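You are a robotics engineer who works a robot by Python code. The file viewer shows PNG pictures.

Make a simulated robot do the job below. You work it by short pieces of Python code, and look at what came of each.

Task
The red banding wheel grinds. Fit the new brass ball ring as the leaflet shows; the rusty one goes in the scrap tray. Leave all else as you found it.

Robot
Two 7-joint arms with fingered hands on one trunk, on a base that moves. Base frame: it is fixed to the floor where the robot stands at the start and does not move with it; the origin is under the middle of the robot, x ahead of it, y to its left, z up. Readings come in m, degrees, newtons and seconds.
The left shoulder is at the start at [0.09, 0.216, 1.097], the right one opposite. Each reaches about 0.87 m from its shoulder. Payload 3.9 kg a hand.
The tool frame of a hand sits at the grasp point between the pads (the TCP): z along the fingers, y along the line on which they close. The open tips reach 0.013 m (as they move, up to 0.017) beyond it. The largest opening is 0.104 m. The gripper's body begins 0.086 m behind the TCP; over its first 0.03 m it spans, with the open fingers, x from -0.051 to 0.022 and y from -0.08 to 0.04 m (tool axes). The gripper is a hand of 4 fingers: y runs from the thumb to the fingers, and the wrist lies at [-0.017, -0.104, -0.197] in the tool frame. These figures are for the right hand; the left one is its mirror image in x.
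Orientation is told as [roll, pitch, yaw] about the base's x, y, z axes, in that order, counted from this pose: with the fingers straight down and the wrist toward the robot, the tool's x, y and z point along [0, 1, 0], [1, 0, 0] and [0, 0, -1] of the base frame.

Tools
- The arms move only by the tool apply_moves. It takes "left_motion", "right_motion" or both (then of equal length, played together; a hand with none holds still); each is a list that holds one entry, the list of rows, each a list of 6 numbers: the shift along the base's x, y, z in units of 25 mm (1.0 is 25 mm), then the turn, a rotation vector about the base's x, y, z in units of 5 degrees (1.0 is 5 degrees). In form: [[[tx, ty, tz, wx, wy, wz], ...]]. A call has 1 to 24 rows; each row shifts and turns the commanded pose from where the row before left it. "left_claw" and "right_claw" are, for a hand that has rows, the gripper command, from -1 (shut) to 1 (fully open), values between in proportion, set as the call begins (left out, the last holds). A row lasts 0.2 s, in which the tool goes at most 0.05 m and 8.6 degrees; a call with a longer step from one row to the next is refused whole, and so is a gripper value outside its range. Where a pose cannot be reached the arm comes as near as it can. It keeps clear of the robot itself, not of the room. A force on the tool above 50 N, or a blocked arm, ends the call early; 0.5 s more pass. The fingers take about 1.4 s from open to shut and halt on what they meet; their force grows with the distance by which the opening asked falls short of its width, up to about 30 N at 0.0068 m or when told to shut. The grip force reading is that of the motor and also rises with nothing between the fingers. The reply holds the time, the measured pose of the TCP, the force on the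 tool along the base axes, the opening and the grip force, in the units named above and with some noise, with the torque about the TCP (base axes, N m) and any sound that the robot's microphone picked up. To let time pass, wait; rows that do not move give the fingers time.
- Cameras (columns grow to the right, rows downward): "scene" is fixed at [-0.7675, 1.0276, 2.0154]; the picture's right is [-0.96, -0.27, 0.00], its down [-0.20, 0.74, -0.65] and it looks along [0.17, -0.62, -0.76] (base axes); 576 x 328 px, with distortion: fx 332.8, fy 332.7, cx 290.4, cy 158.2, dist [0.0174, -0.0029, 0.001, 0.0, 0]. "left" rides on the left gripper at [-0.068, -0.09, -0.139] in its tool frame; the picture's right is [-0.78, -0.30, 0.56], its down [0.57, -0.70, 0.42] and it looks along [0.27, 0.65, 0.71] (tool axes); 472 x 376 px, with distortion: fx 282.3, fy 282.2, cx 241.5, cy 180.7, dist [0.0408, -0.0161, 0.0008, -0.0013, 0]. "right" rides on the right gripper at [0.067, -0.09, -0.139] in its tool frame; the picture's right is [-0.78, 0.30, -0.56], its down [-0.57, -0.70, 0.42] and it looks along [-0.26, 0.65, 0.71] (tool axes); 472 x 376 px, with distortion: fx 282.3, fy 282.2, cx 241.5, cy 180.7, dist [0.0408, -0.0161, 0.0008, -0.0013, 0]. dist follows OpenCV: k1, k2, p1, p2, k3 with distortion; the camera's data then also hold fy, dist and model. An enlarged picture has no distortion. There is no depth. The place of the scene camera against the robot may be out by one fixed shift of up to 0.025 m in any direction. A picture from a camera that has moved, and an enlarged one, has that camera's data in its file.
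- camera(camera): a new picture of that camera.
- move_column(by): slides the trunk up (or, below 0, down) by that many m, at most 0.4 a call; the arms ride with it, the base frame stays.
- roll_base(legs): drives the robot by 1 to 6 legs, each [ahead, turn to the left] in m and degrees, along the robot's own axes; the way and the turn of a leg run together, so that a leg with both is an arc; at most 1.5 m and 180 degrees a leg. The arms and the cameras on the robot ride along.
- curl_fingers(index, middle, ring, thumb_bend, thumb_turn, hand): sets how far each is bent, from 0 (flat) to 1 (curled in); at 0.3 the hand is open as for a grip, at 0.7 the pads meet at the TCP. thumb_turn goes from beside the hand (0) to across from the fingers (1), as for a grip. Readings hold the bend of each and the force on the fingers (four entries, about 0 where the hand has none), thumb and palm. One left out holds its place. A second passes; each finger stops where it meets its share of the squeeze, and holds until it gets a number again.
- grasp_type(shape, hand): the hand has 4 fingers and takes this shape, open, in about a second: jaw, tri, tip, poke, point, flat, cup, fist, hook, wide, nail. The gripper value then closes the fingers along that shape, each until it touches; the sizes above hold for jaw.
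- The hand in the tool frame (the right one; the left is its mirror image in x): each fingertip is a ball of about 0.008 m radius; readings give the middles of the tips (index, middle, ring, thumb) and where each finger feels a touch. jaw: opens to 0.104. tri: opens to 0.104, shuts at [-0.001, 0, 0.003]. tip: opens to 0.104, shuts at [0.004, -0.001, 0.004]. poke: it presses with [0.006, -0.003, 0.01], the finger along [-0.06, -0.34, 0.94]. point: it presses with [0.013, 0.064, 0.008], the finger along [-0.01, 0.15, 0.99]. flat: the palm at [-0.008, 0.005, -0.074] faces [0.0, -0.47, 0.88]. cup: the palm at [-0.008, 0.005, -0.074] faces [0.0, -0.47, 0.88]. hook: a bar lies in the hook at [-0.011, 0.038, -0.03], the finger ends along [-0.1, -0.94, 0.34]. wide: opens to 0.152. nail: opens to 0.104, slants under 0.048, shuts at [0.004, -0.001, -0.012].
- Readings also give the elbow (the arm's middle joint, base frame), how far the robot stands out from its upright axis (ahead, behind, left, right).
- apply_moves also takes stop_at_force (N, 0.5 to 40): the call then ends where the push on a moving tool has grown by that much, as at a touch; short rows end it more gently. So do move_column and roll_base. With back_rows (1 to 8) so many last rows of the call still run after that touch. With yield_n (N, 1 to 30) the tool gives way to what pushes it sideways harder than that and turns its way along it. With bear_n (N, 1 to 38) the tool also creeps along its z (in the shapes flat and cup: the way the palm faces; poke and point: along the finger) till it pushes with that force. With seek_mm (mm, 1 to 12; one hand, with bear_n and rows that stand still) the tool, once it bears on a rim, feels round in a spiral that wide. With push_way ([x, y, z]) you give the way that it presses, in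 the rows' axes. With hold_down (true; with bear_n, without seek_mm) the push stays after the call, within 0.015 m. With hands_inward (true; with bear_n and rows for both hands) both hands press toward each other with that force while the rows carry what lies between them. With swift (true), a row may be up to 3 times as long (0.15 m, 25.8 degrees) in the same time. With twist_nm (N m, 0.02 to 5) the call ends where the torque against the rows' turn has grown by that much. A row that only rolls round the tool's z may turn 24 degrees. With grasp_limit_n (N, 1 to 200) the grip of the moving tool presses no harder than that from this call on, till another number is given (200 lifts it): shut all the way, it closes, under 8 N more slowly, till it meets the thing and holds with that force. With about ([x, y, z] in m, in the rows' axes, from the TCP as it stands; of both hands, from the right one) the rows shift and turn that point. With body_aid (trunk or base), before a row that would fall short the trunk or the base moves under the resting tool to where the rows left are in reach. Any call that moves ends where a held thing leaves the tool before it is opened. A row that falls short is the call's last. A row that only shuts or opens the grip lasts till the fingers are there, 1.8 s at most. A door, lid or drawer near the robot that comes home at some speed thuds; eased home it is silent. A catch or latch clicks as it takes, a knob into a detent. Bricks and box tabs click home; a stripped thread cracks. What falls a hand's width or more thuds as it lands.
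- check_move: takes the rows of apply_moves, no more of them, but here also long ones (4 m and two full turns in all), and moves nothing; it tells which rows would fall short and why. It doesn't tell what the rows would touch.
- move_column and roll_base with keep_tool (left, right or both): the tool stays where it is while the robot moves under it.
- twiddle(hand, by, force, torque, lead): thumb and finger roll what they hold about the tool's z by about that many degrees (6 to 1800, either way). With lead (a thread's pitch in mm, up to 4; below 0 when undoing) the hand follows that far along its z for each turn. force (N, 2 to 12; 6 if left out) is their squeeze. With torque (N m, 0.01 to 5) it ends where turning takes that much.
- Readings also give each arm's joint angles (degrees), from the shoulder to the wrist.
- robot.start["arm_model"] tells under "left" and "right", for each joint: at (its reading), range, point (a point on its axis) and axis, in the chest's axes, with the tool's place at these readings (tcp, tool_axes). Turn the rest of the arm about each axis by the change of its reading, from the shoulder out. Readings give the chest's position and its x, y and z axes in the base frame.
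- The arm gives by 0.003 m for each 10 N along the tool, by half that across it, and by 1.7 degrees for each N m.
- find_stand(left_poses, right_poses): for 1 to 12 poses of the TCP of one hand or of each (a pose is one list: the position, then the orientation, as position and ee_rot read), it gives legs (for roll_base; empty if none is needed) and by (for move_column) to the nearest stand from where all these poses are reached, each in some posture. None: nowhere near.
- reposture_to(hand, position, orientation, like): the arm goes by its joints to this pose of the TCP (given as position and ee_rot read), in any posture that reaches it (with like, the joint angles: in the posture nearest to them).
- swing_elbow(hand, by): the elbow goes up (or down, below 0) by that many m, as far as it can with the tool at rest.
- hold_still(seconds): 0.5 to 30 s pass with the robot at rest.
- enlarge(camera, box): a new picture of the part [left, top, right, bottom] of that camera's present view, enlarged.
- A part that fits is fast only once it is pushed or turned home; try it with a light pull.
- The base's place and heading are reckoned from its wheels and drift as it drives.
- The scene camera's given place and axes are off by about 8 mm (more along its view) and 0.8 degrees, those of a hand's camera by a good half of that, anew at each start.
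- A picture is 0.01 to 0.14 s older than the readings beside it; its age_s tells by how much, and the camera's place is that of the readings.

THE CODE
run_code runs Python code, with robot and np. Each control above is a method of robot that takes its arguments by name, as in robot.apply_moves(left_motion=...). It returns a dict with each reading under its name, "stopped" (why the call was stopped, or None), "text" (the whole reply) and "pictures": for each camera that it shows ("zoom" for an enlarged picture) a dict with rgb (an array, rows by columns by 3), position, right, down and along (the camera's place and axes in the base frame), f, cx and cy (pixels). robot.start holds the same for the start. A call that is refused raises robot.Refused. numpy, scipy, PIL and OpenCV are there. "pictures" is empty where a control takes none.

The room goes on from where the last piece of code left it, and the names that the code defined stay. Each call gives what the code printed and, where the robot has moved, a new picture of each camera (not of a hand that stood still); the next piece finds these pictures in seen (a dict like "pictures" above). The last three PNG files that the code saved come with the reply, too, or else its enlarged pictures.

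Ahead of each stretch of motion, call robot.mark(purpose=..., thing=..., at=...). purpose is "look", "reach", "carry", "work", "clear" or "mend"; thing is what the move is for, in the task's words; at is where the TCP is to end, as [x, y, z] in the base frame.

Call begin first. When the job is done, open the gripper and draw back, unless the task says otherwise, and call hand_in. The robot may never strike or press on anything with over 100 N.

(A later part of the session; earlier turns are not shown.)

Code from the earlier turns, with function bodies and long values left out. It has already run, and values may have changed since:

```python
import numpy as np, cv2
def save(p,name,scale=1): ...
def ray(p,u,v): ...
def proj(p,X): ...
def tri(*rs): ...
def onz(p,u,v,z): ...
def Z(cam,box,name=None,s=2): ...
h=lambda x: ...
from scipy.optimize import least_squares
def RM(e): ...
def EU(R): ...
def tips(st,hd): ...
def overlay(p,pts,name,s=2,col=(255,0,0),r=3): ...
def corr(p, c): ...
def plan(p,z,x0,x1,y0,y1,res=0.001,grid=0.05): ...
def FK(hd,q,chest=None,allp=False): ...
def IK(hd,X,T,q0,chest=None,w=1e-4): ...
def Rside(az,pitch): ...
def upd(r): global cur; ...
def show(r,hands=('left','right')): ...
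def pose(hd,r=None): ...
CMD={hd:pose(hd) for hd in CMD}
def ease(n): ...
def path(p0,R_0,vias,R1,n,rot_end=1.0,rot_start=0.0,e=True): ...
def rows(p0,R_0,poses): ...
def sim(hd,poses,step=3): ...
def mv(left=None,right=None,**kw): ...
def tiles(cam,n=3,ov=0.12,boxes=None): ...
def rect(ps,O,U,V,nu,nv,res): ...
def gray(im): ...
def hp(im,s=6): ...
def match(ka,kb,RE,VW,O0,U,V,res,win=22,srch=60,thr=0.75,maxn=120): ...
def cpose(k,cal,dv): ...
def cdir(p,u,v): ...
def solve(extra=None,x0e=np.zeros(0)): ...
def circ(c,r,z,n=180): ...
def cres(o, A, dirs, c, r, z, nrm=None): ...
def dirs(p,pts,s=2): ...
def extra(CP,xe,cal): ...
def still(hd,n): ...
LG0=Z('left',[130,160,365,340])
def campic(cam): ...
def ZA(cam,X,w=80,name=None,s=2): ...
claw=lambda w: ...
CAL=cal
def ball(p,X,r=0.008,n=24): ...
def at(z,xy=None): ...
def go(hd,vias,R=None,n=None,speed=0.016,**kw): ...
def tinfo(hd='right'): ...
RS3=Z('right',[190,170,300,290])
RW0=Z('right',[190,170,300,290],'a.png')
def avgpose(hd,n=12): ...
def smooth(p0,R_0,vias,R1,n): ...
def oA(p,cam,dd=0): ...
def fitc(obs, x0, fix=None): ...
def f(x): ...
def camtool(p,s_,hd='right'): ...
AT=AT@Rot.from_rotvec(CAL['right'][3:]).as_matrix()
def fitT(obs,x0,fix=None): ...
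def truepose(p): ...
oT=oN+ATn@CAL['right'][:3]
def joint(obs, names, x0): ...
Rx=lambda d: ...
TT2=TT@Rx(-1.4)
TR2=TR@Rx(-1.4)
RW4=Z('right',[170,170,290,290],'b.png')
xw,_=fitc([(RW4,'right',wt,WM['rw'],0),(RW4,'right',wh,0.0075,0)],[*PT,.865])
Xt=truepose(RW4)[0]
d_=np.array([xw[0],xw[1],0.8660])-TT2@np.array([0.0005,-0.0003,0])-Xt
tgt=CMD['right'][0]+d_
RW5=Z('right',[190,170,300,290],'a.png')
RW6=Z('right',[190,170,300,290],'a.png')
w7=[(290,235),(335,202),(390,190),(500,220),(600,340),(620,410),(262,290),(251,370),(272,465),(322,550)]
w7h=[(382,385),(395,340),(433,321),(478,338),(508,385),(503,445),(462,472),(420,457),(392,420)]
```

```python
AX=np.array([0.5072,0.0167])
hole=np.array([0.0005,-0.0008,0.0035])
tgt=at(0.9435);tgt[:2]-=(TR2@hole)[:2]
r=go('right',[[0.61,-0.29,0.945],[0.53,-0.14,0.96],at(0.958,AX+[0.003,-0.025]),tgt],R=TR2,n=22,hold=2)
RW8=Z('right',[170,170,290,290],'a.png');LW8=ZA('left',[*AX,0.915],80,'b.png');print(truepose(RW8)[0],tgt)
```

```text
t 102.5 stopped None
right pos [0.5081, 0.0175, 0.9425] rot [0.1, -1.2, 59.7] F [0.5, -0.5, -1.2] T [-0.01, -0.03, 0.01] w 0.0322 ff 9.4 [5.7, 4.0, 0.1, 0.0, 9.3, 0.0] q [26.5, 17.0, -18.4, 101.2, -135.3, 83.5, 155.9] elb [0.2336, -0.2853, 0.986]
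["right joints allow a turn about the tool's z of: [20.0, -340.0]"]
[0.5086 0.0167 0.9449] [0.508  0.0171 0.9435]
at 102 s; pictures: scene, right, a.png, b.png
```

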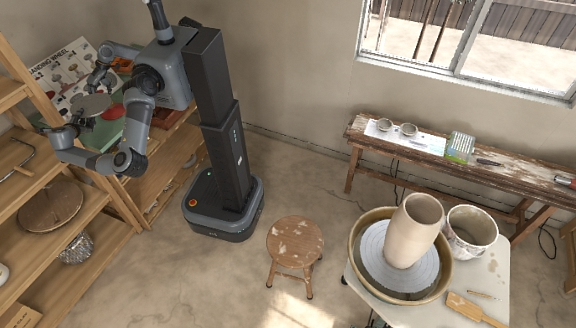

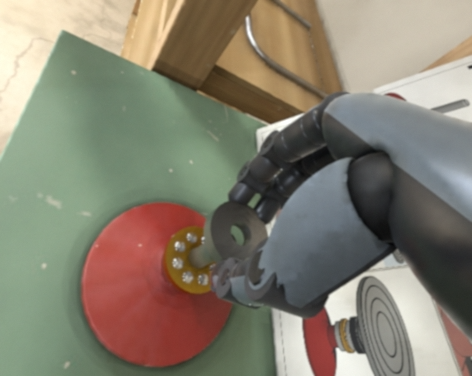

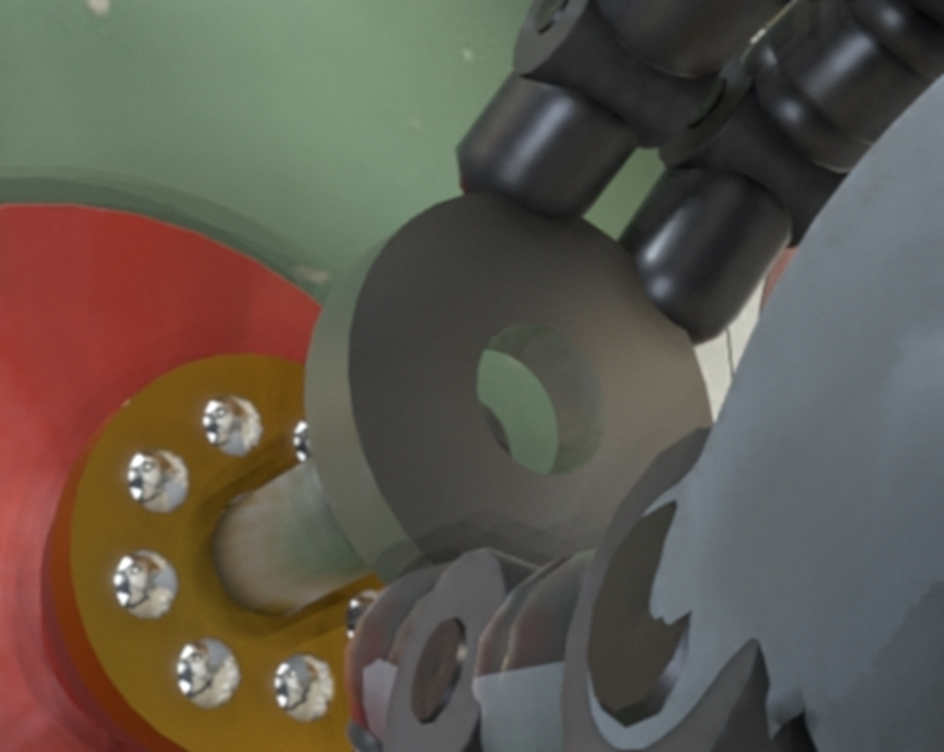

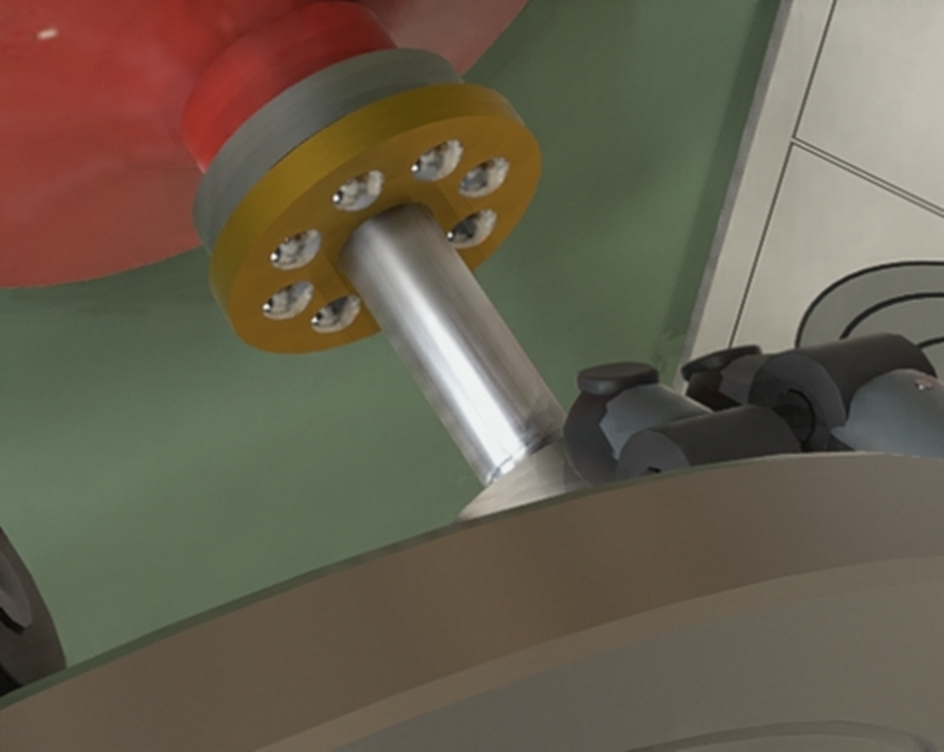

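```python
bR=[(128,402),(180,367),(240,353),(300,363),(90,455),(70,540),(88,635),(135,710),(180,745)]
bL=[(228,310),(245,250),(310,177),(390,130),(470,114),(525,127),(541,160),(520,218),(480,265),(250,345),(300,353),(365,339)]
w8=[(388,240),(425,208),(470,193),(590,222),(690,335),(710,415),(360,295),(349,370),(370,465),(420,552)]
w8h=[(476,388),(489,343),(527,324),(572,341),(602,388),(597,448),(556,475),(514,460),(486,423)]
w8L=[(456,519),(480,493),(520,463),(555,441)]
m=joint([(RW8,'right',bR,lambda m:(m['sx'],m['sy'],.0238,m['sz'])),(LW8,'left',bL,lambda m:(m['sx'],m['sy'],.0238,m['sz'])),
 (RW8,'right',w8,lambda m:(m['x'],m['y'],.0209,m['z'])),(RW8,'right',w8h,lambda m:(m['x'],m['y'],m['rh'],m['z'])),(LW8,'left',w8L,lambda m:(m['x'],m['y'],.0209,m['z']-.008))],
 ['sx','sy','sz','x','y','z','rh','a','b'],[*AX,.888,*AX,.945,.0076,0,0]);tinfo()
```

```text
{'sx': 0.5079, 'sy': 0.0158, 'sz': 0.8886, 'x': 0.5082, 'y': 0.0162, 'z': 0.9448, 'rh': 0.0074, 'a': -0.0002, 'b': 0.002} 1.81
[0.52, 0.65, -0.96] [[0.0086, 0.0243, 0.0034], [-0.0107, 0.0231, 0.0047], [-0.03, -0.004, -0.0642], [-0.0015, -0.0271, 0.0032]] [[0.0077, 0.019, 0.004], [-0.0083, 0.0184, 0.0035], None, [-0.0004, -0.0205, 0.0031]]
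at 102 s; pictures: none, as the robot has not moved
```

```python
xy=CMD['right'][0][:2]+np.array([m['sx']-m['x'],m['sy']-m['y']]);print(xy)
robot.mark(purpose='carry',thing='upper steel washer',at=list(at(0.897,xy)))
ps=[(at(z,xy),TR2) for z in [0.941,0.939,0.937,0.935,0.933,0.930,0.926,0.921,0.916,0.911,0.906,0.902,0.899,0.897,0.8955]]
r=mv(right=ps,stop_at_force=3);tinfo()
RW9=Z('right',[170,170,290,290],'a.png');LW9=ZA('left',[*AX,0.905],100,'b.png');print(truepose(RW9)[0])
```

```text
[0.5077 0.0167]
t 106.1 stopped stopped in row 15 (right hand): the force on the tool changed by as much as was asked; the commanded pose now lies on the row's line, as far along as the tool got
right pos [0.5084, 0.0174, 0.8971] rot [0.1, -1.2, 59.7] F [1.1, 0.6, 0.3] T [0.0, -0.02, -0.01] w 0.0334 ff 10.4 [6.2, 5.4, 0.1, 0.0, 10.0, 0.0] q [22.6, 17.1, -20.3, 98.4, -136.3, 77.6, 152.5] elb [0.2125, -0.2881, 0.9759]
["right joints allow a turn about the tool's z of: [20.0, -350.0]", "stopped in row 15 (right hand): the force on the tool changed by as much as was asked; the commanded pose now lies on the row's line, as far along as the tool got"]
None [[0.0086, 0.0243, 0.0034], [-0.0107, 0.0231, 0.0047], [-0.03, -0.004, -0.0642], [-0.0002, -0.0269, 0.0028]] [[0.0082, 0.0193, 0.0039], [-0.0095, 0.0176, 0.0041], None, [0.0011, -0.0206, 0.003]]
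[0.5073 0.0173 0.8985]
at 106 s; pictures: scene, right, a.png, b.png
```

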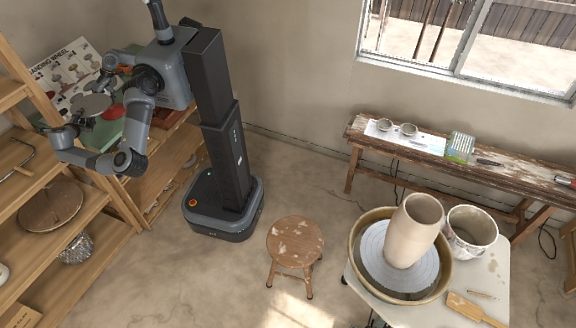

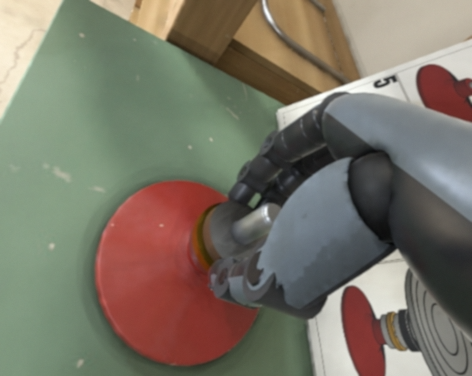

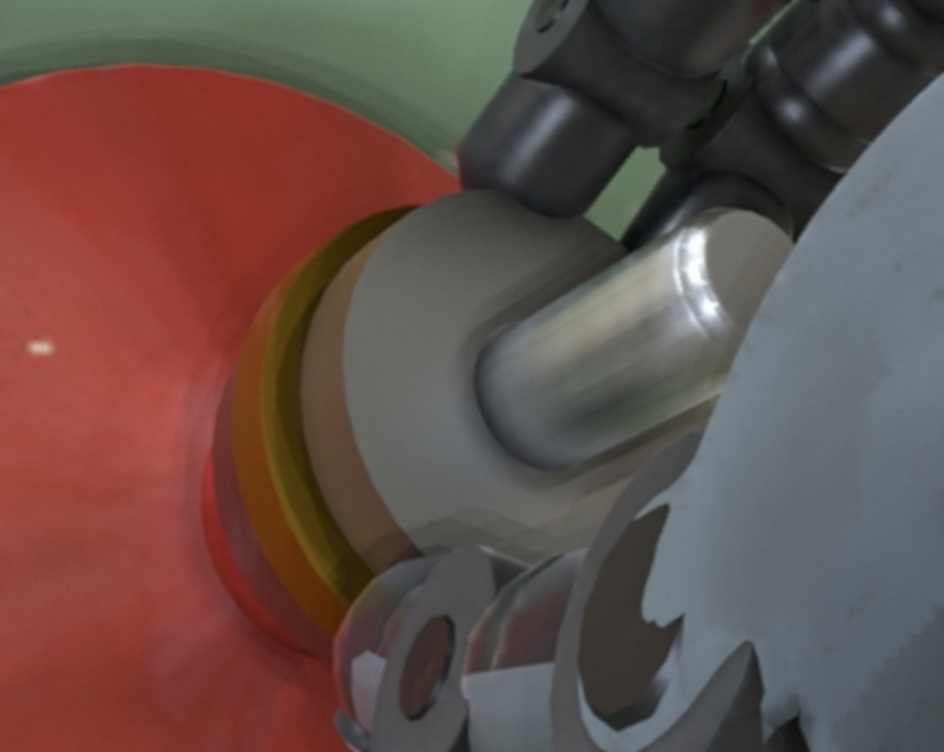

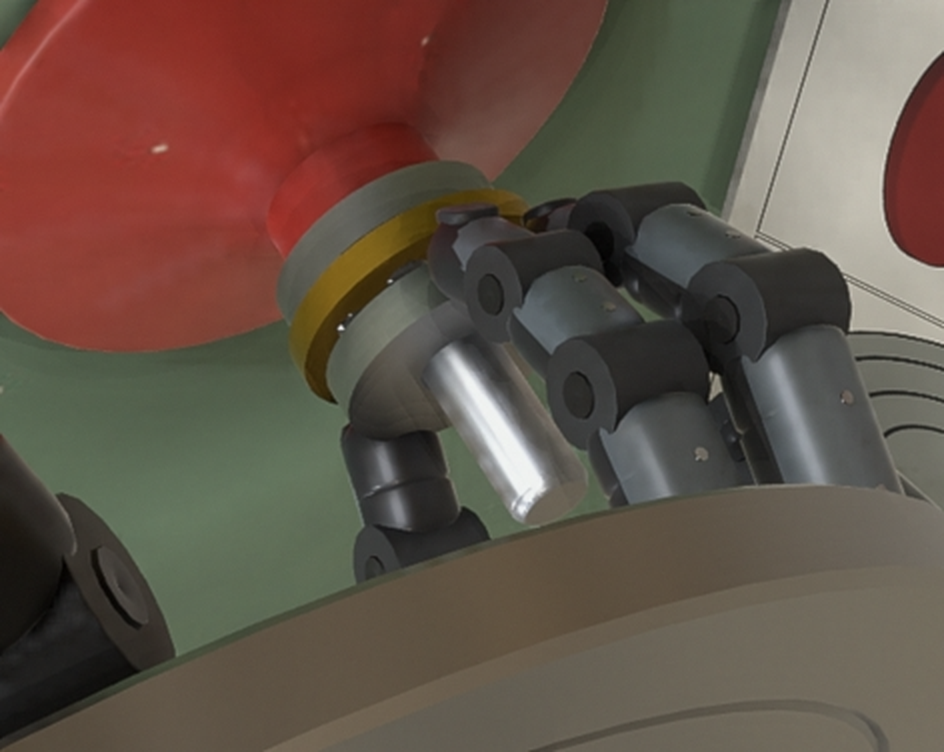

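```python
robot.mark(purpose='clear',thing='upper steel washer',at=list(at(0.95)))
CMD['right']=(CMD['right'][0],TR2)
r=mv(right=still('right',3),right_claw=claw(0.064))
PS=np.array([0.4054,-0.1201])
robot.mark(purpose='reach',thing='black spacer',at=list(at(0.843,PS)))
r=go('right',[at(0.94),at(0.957,AX+(PS-AX)*0.2),at(0.915,AX+(PS-AX)*0.85),at(0.875,PS),at(0.8435,PS)],n=22,hold=1);tinfo()
RS4=Z('right',[190,170,300,290],'a.png');save(RS3,'b.png',2);print(truepose(RS4)[0],truepose(RS3)[0])
LW10=ZA('left',[*AX,0.905],100,'c.png')
```

```text
t 107.9 stopped None
right pos [0.5082, 0.0177, 0.8972] rot [0.1, -1.2, 59.7] F [-0.1, -0.5, -0.4] T [0.04, -0.01, 0.02] w 0.0637 ff 0.1 [0.0, 0.0, 0.0, 0.1, 0.0, 0.0] q [22.6, 17.1, -20.4, 98.4, -136.3, 77.6, 152.6] elb [0.2125, -0.2881, 0.9759]
["right joints allow a turn about the tool's z of: [20.0, -350.0]"]
t 112.8 stopped None
right pos [0.4049, -0.1206, 0.8442] rot [0.1, -1.2, 60.1] F [-0.5, 0.1, -0.1] T [-0.01, 0.0, -0.01] w 0.0637 ff 0.0 [0.1, 0.1, 0.0, 0.1, 0.0, 0.0] q [-7.1, 31.3, -8.9, 116.4, -124.3, 72.6, 137.4] elb [0.062, -0.3706, 0.9698]
["right joints allow a turn about the tool's z of: [40.0, -360.0]"]
None [[0.01, 0.0399, 0.0039], [-0.0103, 0.039, 0.0045], [-0.0302, -0.0066, -0.054], [-0.0004, -0.0413, 0.0037]] None
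[ 0.4053 -0.121   0.8446] [ 0.4054 -0.1202  0.8433]
at 113 s; pictures: scene, right, a.png, b.png, c.png
```

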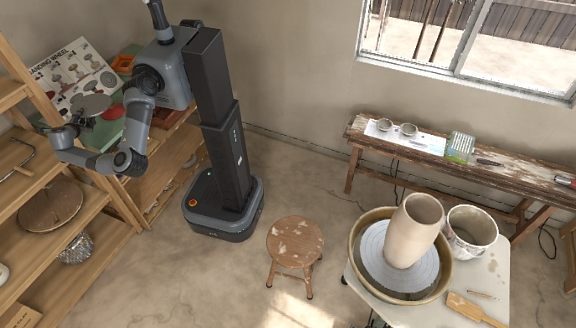

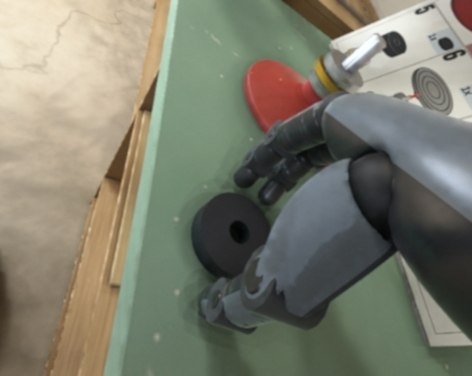

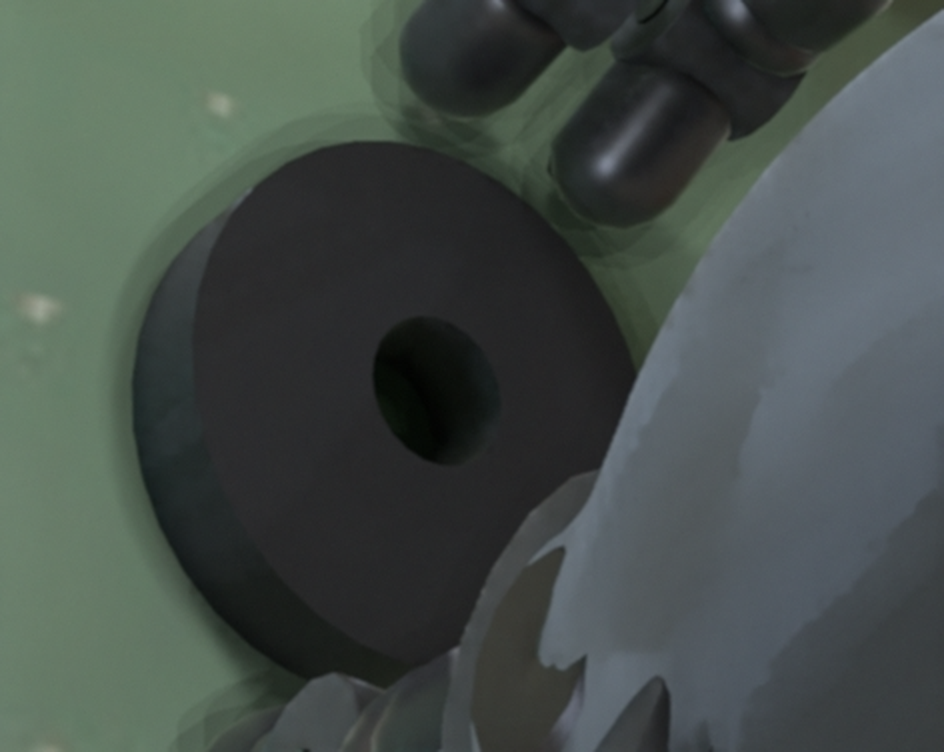

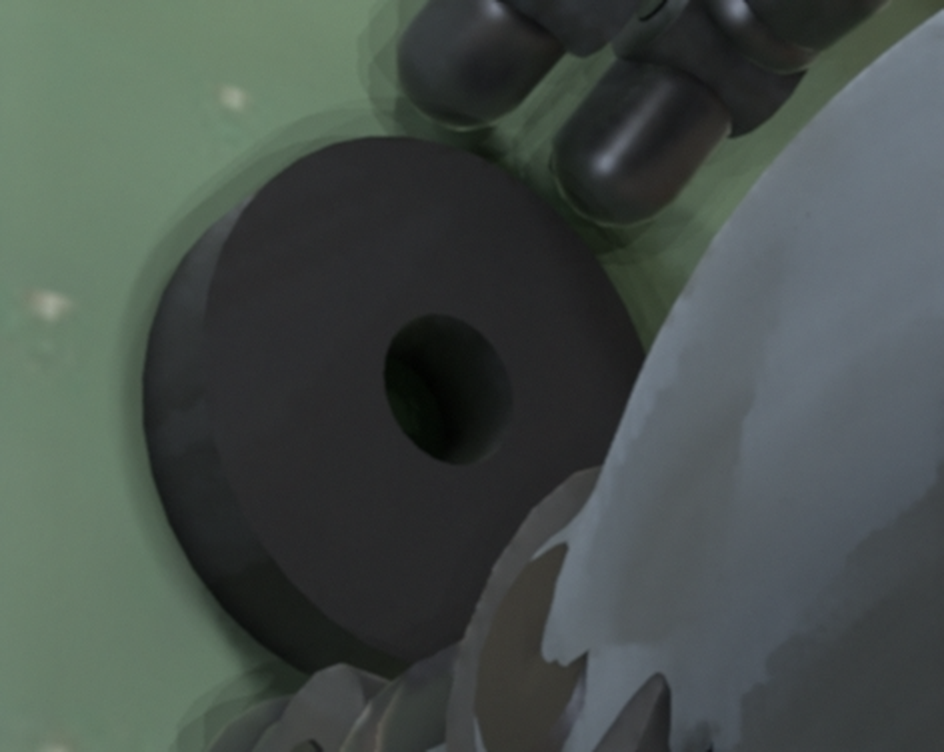

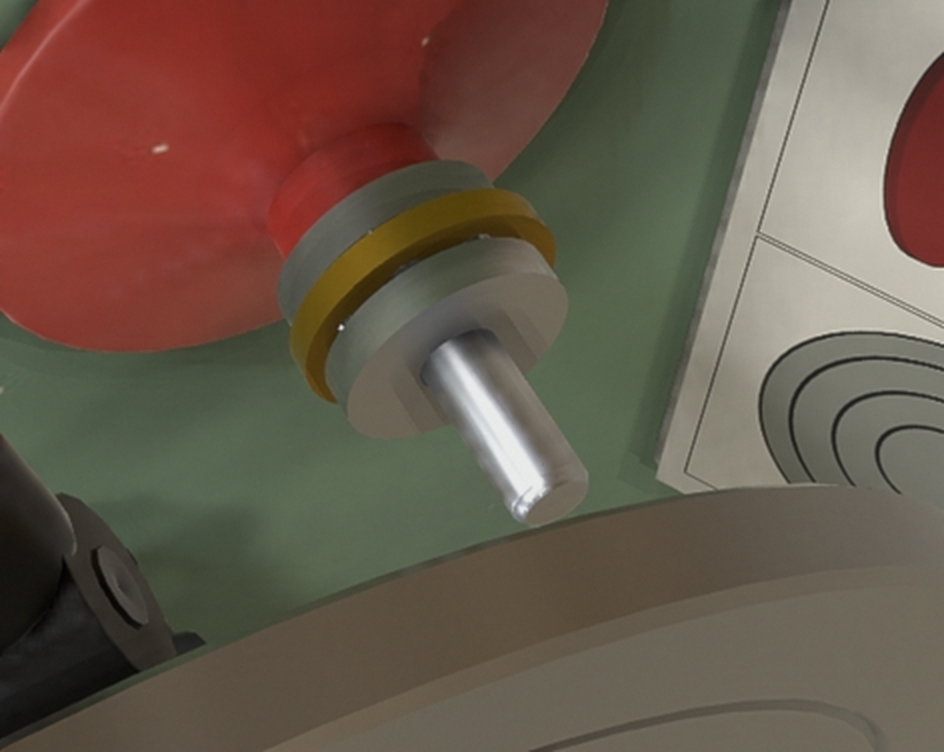

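```python
r=go('right',[CMD['right'][0]-[0,0,0.0015]],n=1,hold=4,right_claw=-1,grasp_limit_n=10);tinfo()
RS5=Z('right',[190,170,300,290],'a.png');print(truepose(RS5)[0])
```

```text
t 114.3 stopped None
right pos [0.405, -0.122, 0.8435] rot [0.0, -1.2, 60.0] F [-0.7, -1.2, 1.2] T [-0.02, 0.03, 0.0] w 0.0434 ff 9.8 [4.3, 3.5, 0.0, 0.1, 9.1, 0.1] q [-7.0, 31.3, -9.0, 116.2, -124.4, 72.6, 137.4] elb [0.063, -0.3703, 0.9687]
["right joints allow a turn about the tool's z of: [40.0, -360.0]"]
[-0.17, -0.3, 1.2] [[0.0088, 0.0292, 0.004], [-0.0109, 0.0272, 0.004], [-0.0299, -0.0069, -0.0562], [-0.0005, -0.0323, 0.0028]] [[0.0091, 0.024, 0.0042], [-0.009, 0.023, 0.0033], None, [0.0015, -0.0283, 0.004]]
[ 0.4046 -0.1208  0.8437]
at 114 s; pictures: scene, right, a.png
```

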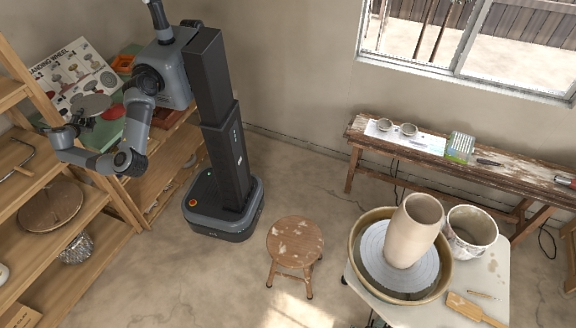

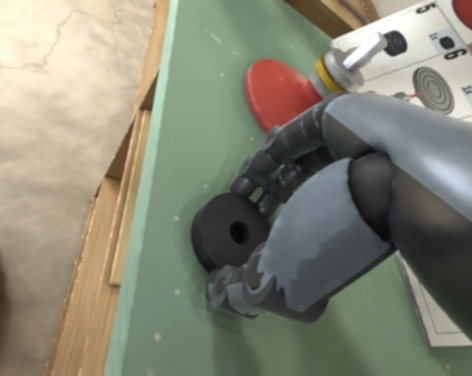

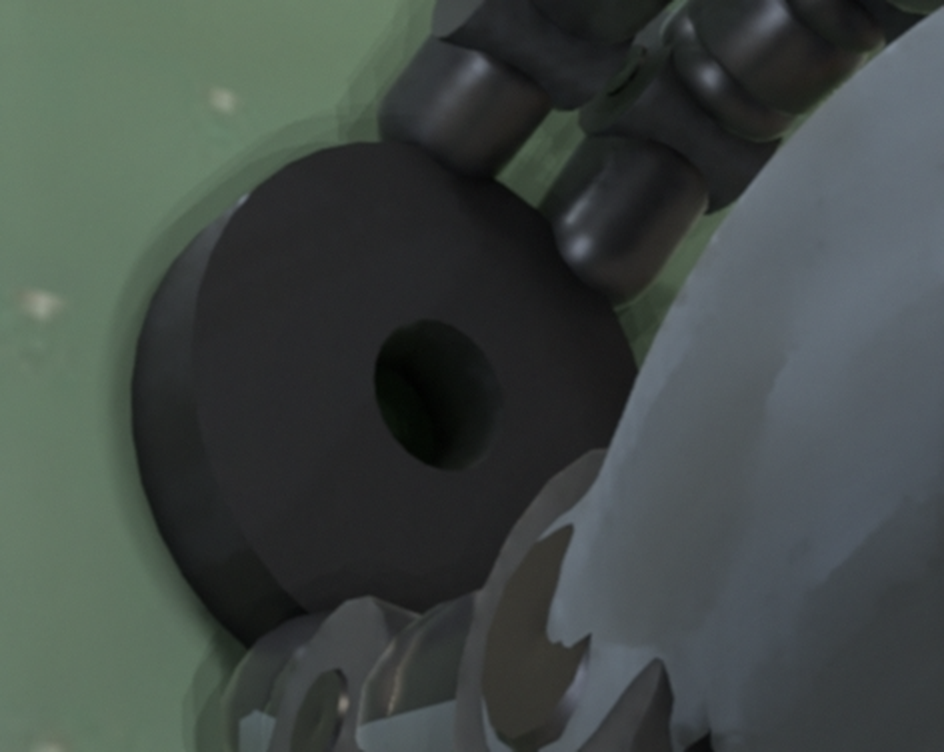

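```python
robot.mark(purpose='carry',thing='black spacer',at=list(at(0.911)))
r=go('right',[at(0.88,PS)],n=6);tinfo()
RS6=Z('right',[190,170,300,290],'a.png')
s6=[(248,195),(300,156),(370,141),(500,180),(610,305),(636,370),(205,265),(194,350),(212,465),(270,575)]
s6h=[(373,380),(386,338),(428,319),(472,337),(500,390),(490,445),(450,470),(405,447)]
hs,_=fitT([(RS5,s6,0.0258,0),(RS5,s6h,0.0075,0)],[0,0,0]);print(hs,_)
if r['stopped'] is None and r['right_grip_width']>0.04:
    tgt=at(0.9500);tgt[:2]-=(TR2@np.array([hs[0],hs[1],0.0035]))[:2]
    r=go('right',[at(0.93,PS+(AX-PS)*0.25),at(0.962,PS+(AX-PS)*0.75),tgt],n=14,hold=2);tinfo()
    RS7=Z('right',[170,170,290,290],'b.png');LS7=ZA('left',[*AX,0.915],80,'c.png');print(truepose(RS7)[0],tgt)
```

```text
t 115.8 stopped None
right pos [0.4058, -0.1207, 0.881] rot [0.1, -1.3, 60.2] F [1.0, -0.5, -0.6] T [0.04, 0.01, 0.01] w 0.0428 ff 10.4 [5.3, 4.4, 0.2, 0.1, 9.8, 0.0] q [-4.9, 31.4, -6.4, 120.2, -123.5, 77.9, 141.0] elb [0.0718, -0.3716, 0.9705]
["right joints allow a turn about the tool's z of: [40.0, -360.0]"]
None [[0.0088, 0.0292, 0.004], [-0.0112, 0.0266, 0.0038], [-0.0303, -0.0043, -0.0642], [-0.0005, -0.0323, 0.0028]] [[0.0093, 0.0238, 0.0043], [-0.0091, 0.0217, 0.0024], None, [0.0011, -0.0259, 0.0028]]
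[ 0.0009 -0.0001  0.001 ] 1.87
t 119.1 stopped None
right pos [0.5073, 0.0154, 0.9524] rot [0.1, -1.3, 60.2] F [0.0, -0.7, -0.3] T [-0.01, 0.01, -0.02] w 0.0428 ff 9.9 [5.5, 4.4, 0.0, 0.0, 9.9, 0.1] q [27.4, 18.0, -18.5, 101.4, -134.0, 83.9, 156.2] elb [0.2394, -0.2937, 0.9885]
["right joints allow a turn about the tool's z of: [20.0, -340.0]"]
[0.28, 0.1, -0.26] [[0.0088, 0.0292, 0.004], [-0.0112, 0.0266, 0.0038], [-0.0303, -0.0043, -0.0642], [-0.0005, -0.0323, 0.0028]] [[0.0101, 0.0237, 0.0043], [-0.009, 0.0217, 0.0034], None, [0.0007, -0.0262, 0.0027]]
[0.5081 0.0156 0.95  ] [0.508  0.0163 0.95  ]
at 119 s; pictures: scene, right, a.png, b.png, c.png
```

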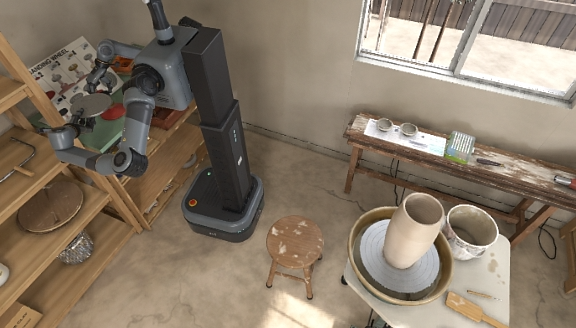

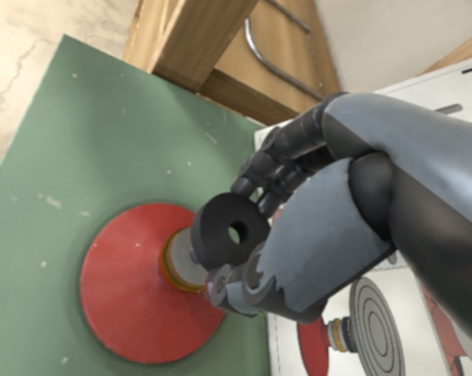

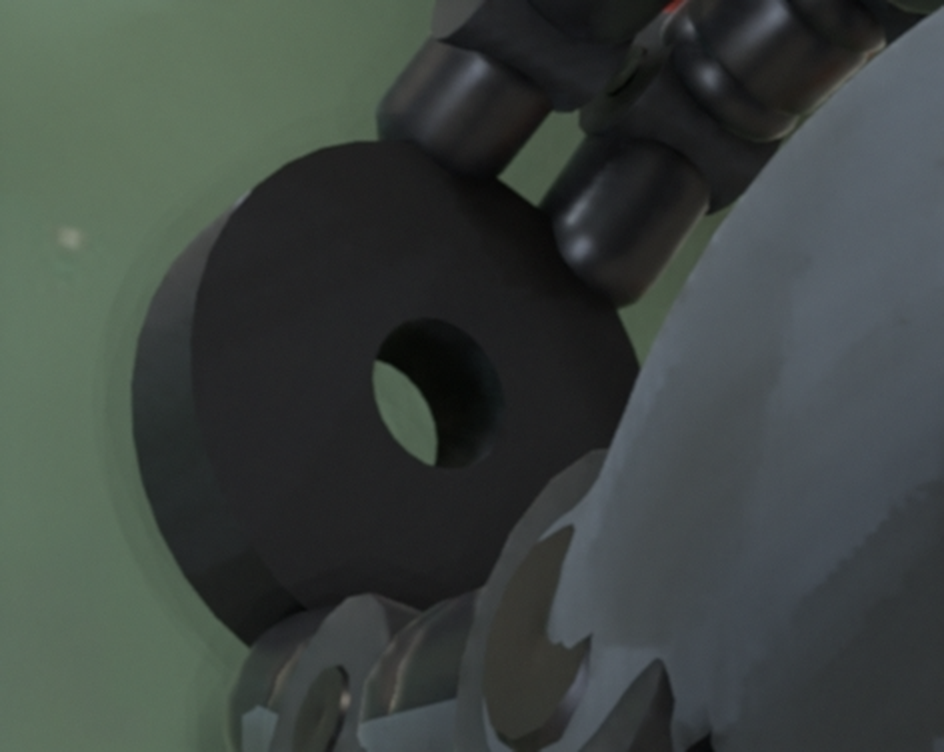

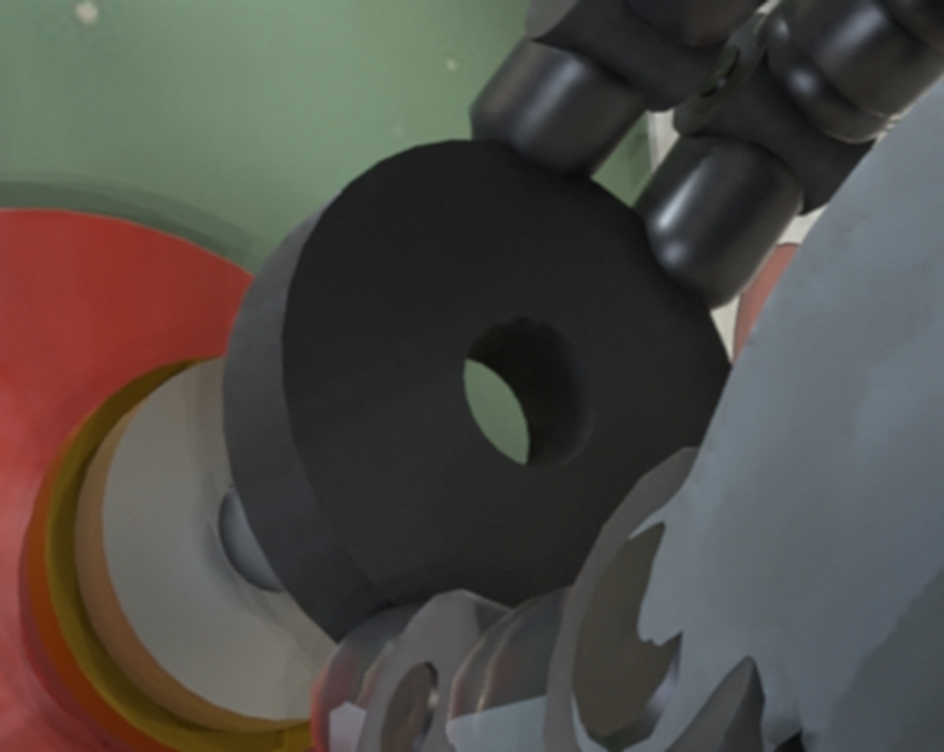

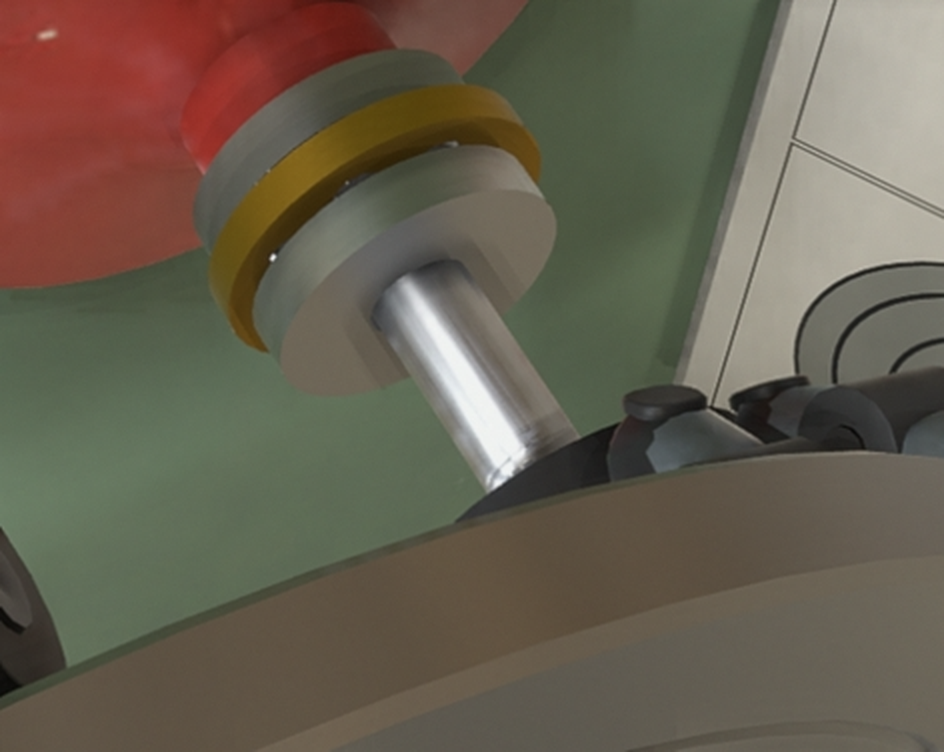

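```python
uR=[(135,412),(165,383),(200,363),(111,465),(103,530),(120,605),(165,670),(225,711),(280,720)]
uL=[(281,360),(298,302),(360,236),(430,200),(495,189),(540,198),(556,228),(535,278),(505,312),(305,389),(345,395),(400,381)]
s7=[(342,190),(392,154),(462,139),(592,179),(712,310),(732,365),(297,263),(282,350),(302,463),(360,573)]
s7b=[(250,283),(223,380),(236,485),(280,580),(335,640)]
s7h=[(463,378),(477,336),(520,317),(564,335),(592,388),(582,443),(542,466),(497,445)]
s7L=[(455,521),(490,491),(535,461),(580,438),(612,424)]
m=joint([(RS7,'right',uR,lambda m:(m['sx'],m['sy'],.0209,m['sz'])),(LS7,'left',uL,lambda m:(m['sx'],m['sy'],.0209,m['sz'])),
 (RS7,'right',s7,lambda m:(m['x'],m['y'],.0258,m['z'])),(RS7,'right',s7b,lambda m:(m['x'],m['y'],.0258,m['z']-.012)),(RS7,'right',s7h,lambda m:(m['x'],m['y'],m['rh'],m['z'])),(LS7,'left',s7L,lambda m:(m['x'],m['y'],.0258,m['z']-.012))],
 ['sx','sy','sz','x','y','z','rh','a','b'],[*AX,.898,*AX,.949,.0076,0,0])
```

```text
{'sx': 0.5065, 'sy': 0.0162, 'sz': 0.898, 'x': 0.5058, 'y': 0.0154, 'z': 0.9509, 'rh': 0.0072, 'a': 0.0005, 'b': -0.0006} 1.89
at 119 s; pictures: none, as the robot has not moved
```

```python
xy=CMD['right'][0][:2]+np.array([m['sx']-m['x'],m['sy']-m['y']])*0.8;print(xy)
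robot.mark(purpose='carry',thing='black spacer',at=list(at(0.909,xy)))
ps=[(at(z,xy),TR2) for z in [0.947,0.944,0.942,0.940,0.938,0.935,0.931,0.926,0.921,0.916,0.913,0.911,0.909,0.907]]
r=mv(right=ps,stop_at_force=3);tinfo()
RS8=Z('right',[170,170,290,290],'a.png');LS8=ZA('left',[*AX,0.905],100,'b.png');print(truepose(RS8)[0])
LG5=Z('left',[130,160,365,340],'c.png')
```

```text
[0.5085 0.0169]
t 122.8 stopped stopped in row 14 (right hand): the force on the tool changed by as much as was asked; the commanded pose now lies on the row's line, as far along as the tool got
right pos [0.5084, 0.0161, 0.9087] rot [0.1, -1.3, 60.2] F [2.2, 0.0, 2.0] T [0.02, 0.02, 0.0] w 0.043 ff 10.0 [5.8, 5.3, 0.1, 0.0, 10.0, 0.0] q [23.9, 17.9, -20.4, 98.9, -135.1, 78.6, 153.3] elb [0.2213, -0.291, 0.978]
["right joints allow a turn about the tool's z of: [20.0, -350.0]", "stopped in row 14 (right hand): the force on the tool changed by as much as was asked; the commanded pose now lies on the row's line, as far along as the tool got"]
None [[0.0088, 0.0292, 0.004], [-0.0112, 0.0266, 0.0038], [-0.0303, -0.0043, -0.0642], [-0.0005, -0.0323, 0.0028]] [[0.0092, 0.0246, 0.0041], [-0.0093, 0.0214, 0.0028], None, [0.0012, -0.0259, 0.003]]
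[0.5078 0.0176 0.9096]
at 123 s; pictures: scene, right, a.png, b.png, c.png
```

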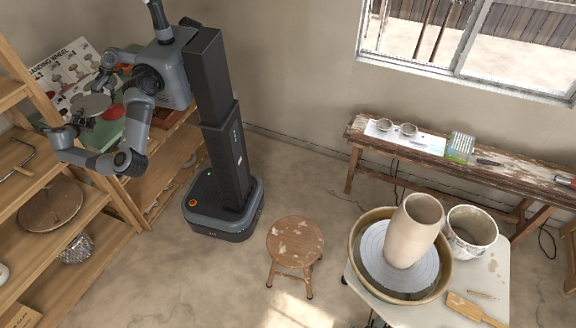

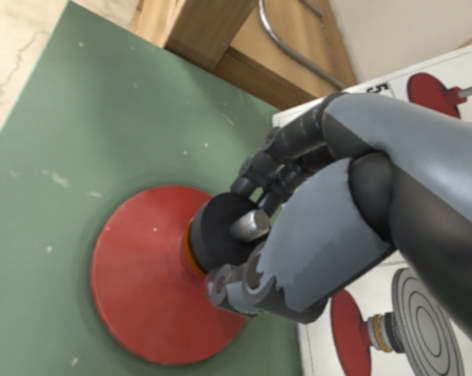

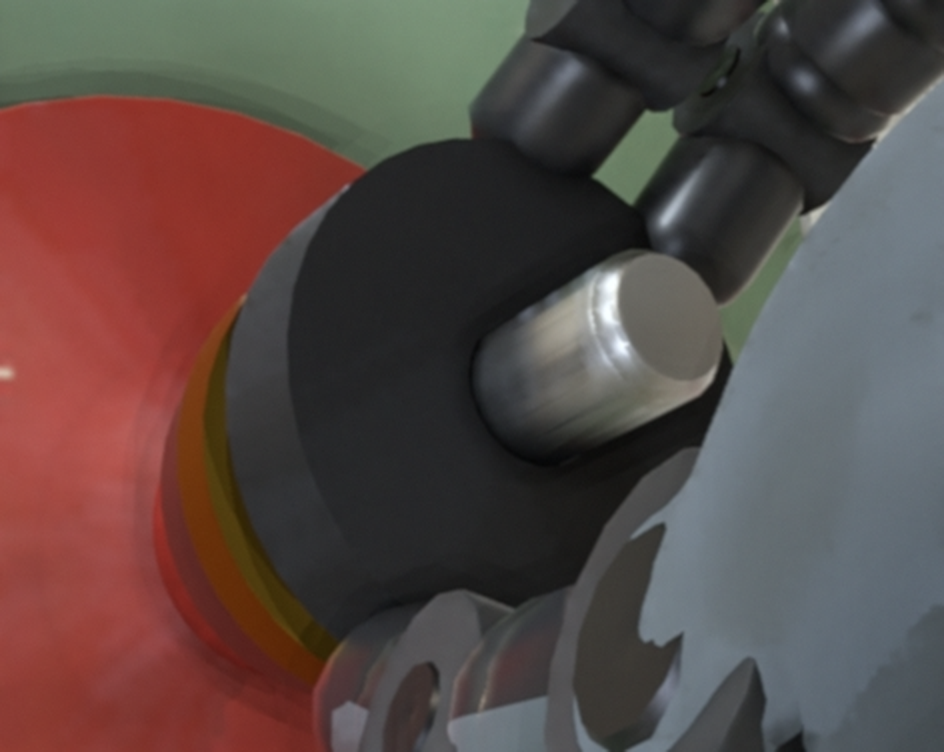

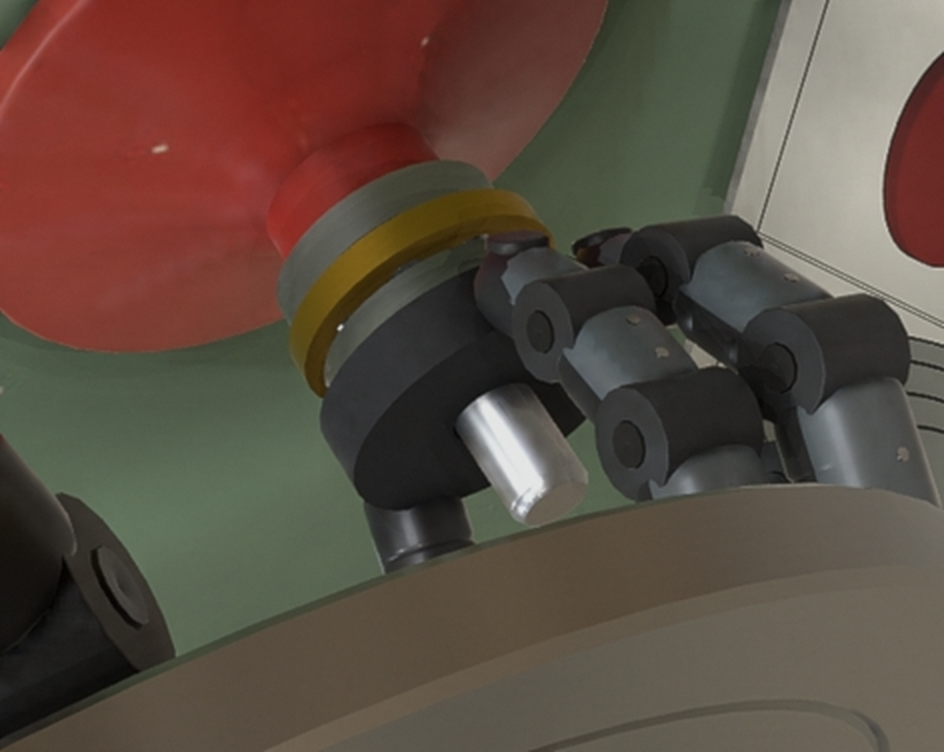

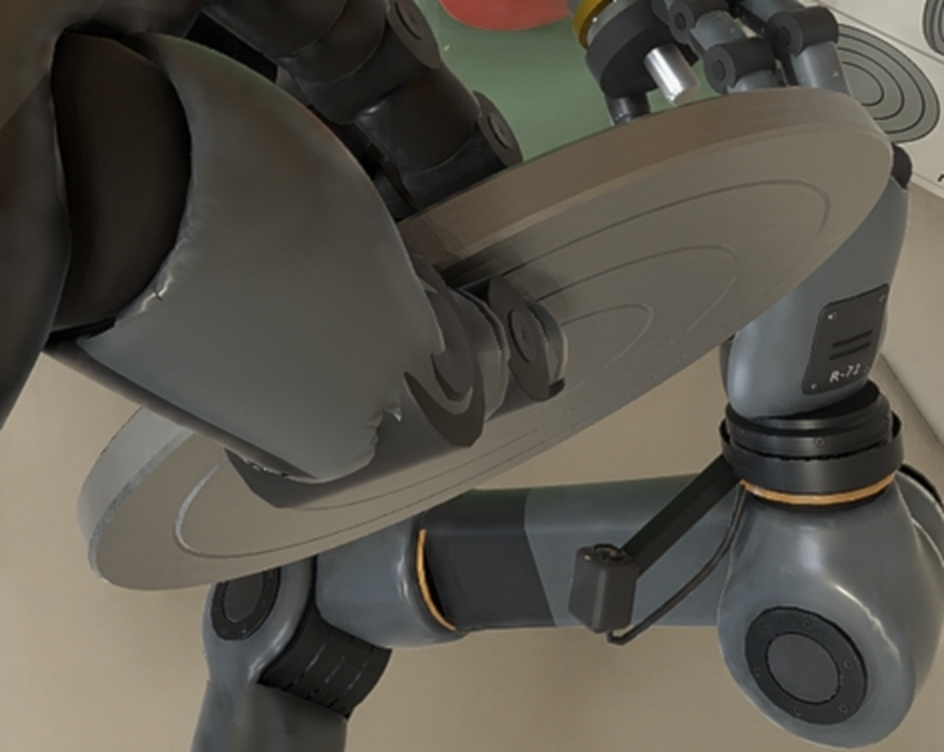

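```python
def plateobs(p,bot,top,g3,g2,g1): return [(p,'left',bot,.0846,-.008),(p,'left',top,.0846,0),(p,'left',g3,.0698,0),(p,'left',g2,.0501,0),(p,'left',g1,.0302,0)]
def fitplate(obs,x0):
    def f(x):
        n=np.array([x[3],x[4],1]);n/=np.linalg.norm(n)
        out=[]
        for p,cam,pts,r,dz in obs:
            c=x[:3]+n*dz;out.append(cres(*oA(p,cam),dirs(p,pts),c[:2],r,c[2],n)*p['f']*2)
        return np.concatenate(out)
    s=least_squares(f,np.r_[x0,0,0],x_scale=[.001]*3+[.01]*2,loss='soft_l1');n=np.array([s.x[3],s.x[4],1]);n/=np.linalg.norm(n)
    return s.x[:3],n,round(float(np.std(s.fun)),2)
o0=plateobs(LG0,[(388,212),(450,181),(530,148),(620,118),(700,98),(780,90),(840,97),(122,407),(85,458)],
 [(902,175),(880,232),(820,295),(740,360),(650,420),(560,468),(400,538),(300,570),(200,591),(130,592),(95,565),(430,250),(520,211),(640,166)],
 [(520,252),(600,219),(690,195),(770,186),(820,196),(837,222),(820,265),(760,320),(170,530),(190,558),(250,563),(340,547)],
 [(540,298),(610,268),(690,253),(735,260),(747,280),(720,322)],[(570,325),(620,314),(650,319),(657,332),(635,360)])
c0,n0,e0=fitplate(o0,[*AX,.945]);print(c0,n0,e0)
o5=plateobs(LG5,[(400,222),(460,189),(525,161),(620,124),(700,100),(790,87),(850,97),(137,408),(93,460)],
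 [(893,160),(872,215),(810,278),(730,343),(640,405),(550,455),(400,520),(300,559),(200,585),(130,587),(95,565),(450,258),(540,211),(650,166)],
 [(520,259),(600,221),(690,193),(770,181),(815,188),(829,208),(812,250),(180,520),(192,549),(240,553),(330,531)],
 [(540,300),(610,265),(690,246),(730,251),(738,268)],[(570,322),(615,307),(643,307),(651,320),(630,346)])
XL,RL=pose('left')
c5,n5,e5=fitplate(o5,[.405,.185,1.045]);print(c5,n5,e5)
def camframe(p,c,n):
    o,A=oA(p,'left');return A.T@(c-o),A.T@n
print(camframe(LG0,c0,n0),camframe(LG5,c5,n5))
p=corr(LG5,CAL['left'])
def circn(c,n,r,dz,k=90):
    e1=np.cross([0,1,0],n);e1/=np.linalg.norm(e1);e2=np.cross(n,e1);a=np.linspace(0,2*np.pi,k)
    return c+n*dz+r*(np.outer(np.cos(a),e1)+np.outer(np.sin(a),e2))
overlay(p,np.vstack([circn(c5,n5,r,dz) for _,_,_,r,dz in o5]),'a.png',r=1,col=(0,255,255))
overlay(corr(LG0,CAL['left']),np.vstack([circn(c0,n0,r,dz) for _,_,_,r,dz in o5]),'b.png',r=1,col=(0,255,255))
for X,e3 in [([.42,-.19,.89],[0,0,70]),([.43,-.19,.89],[0,-10,70]),([.44,-.17,.90],[0,-15,75]),([.44,-.17,.92],[0,-20,70])]:
    R=RM(e3);o=np.array(X)+R@oT;A=R@AT;pp=dict(position=o,right=A[:,0],down=A[:,1],along=A[:,2],f=282.3,cx=241.5,cy=180.7)
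    uv=proj(pp,circ(AX,.085,.972,12));q,e=IK('right',np.array(X),R,cur['right_joint angles'],cur['chest position'])
    print(X,e3,o.round(3),proj(pp,at(.93)),uv.min(0),uv.max(0),np.round(q),round(e,3),FK('right',q,cur['chest position'],True)[2][3].round(2))
```

```text
[0.505  0.0158 0.9446] [ 0.0013 -0.0068  1.    ] 2.08
[0.4049 0.1831 1.0435] [ 0.0143 -0.032   0.9994] 1.81
(array([0.0143, 0.0581, 0.2254]), array([ 0.4053,  0.7733, -0.4875])) (array([0.0143, 0.0569, 0.228 ]), array([ 0.4275,  0.7815, -0.4544]))
[0.42, -0.19, 0.89] [0, 0, 70] [ 0.331 -0.251  1.023] [[336.3749  45.8484]] [306.2028 -65.4004] [429.8739  87.0781] [  -3.   33.    2.  112. -113.   87.  124.] 0.0 [ 0.09 -0.38  0.98]
[0.43, -0.19, 0.89] [0, -10, 70] [ 0.333 -0.271  1.005] [[302.5361  66.6368]] [270.9778 -29.3363] [387.5267  97.286 ] [  -5.   28.    7.  108. -108.   85.  115.] 0.0 [ 0.07 -0.36  0.97]
[0.44, -0.17, 0.9] [0, -15, 75] [ 0.348 -0.268  1.006] [[293.6898 100.3043]] [261.268   11.3257] [378.2223 130.7113] [  -2.   25.    6.  105. -104.   87.  110.] 0.0 [ 0.09 -0.35  0.96]
[0.44, -0.17, 0.92] [0, -20, 70] [ 0.337 -0.268  1.015] [[260.4469 113.9694]] [224.9254  31.2064] [339.3799 141.0342] [  -4.   22.   10.  108. -103.   85.  112.] 0.0 [ 0.08 -0.34  0.95]
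at 123 s; pictures: a.png, b.png
```

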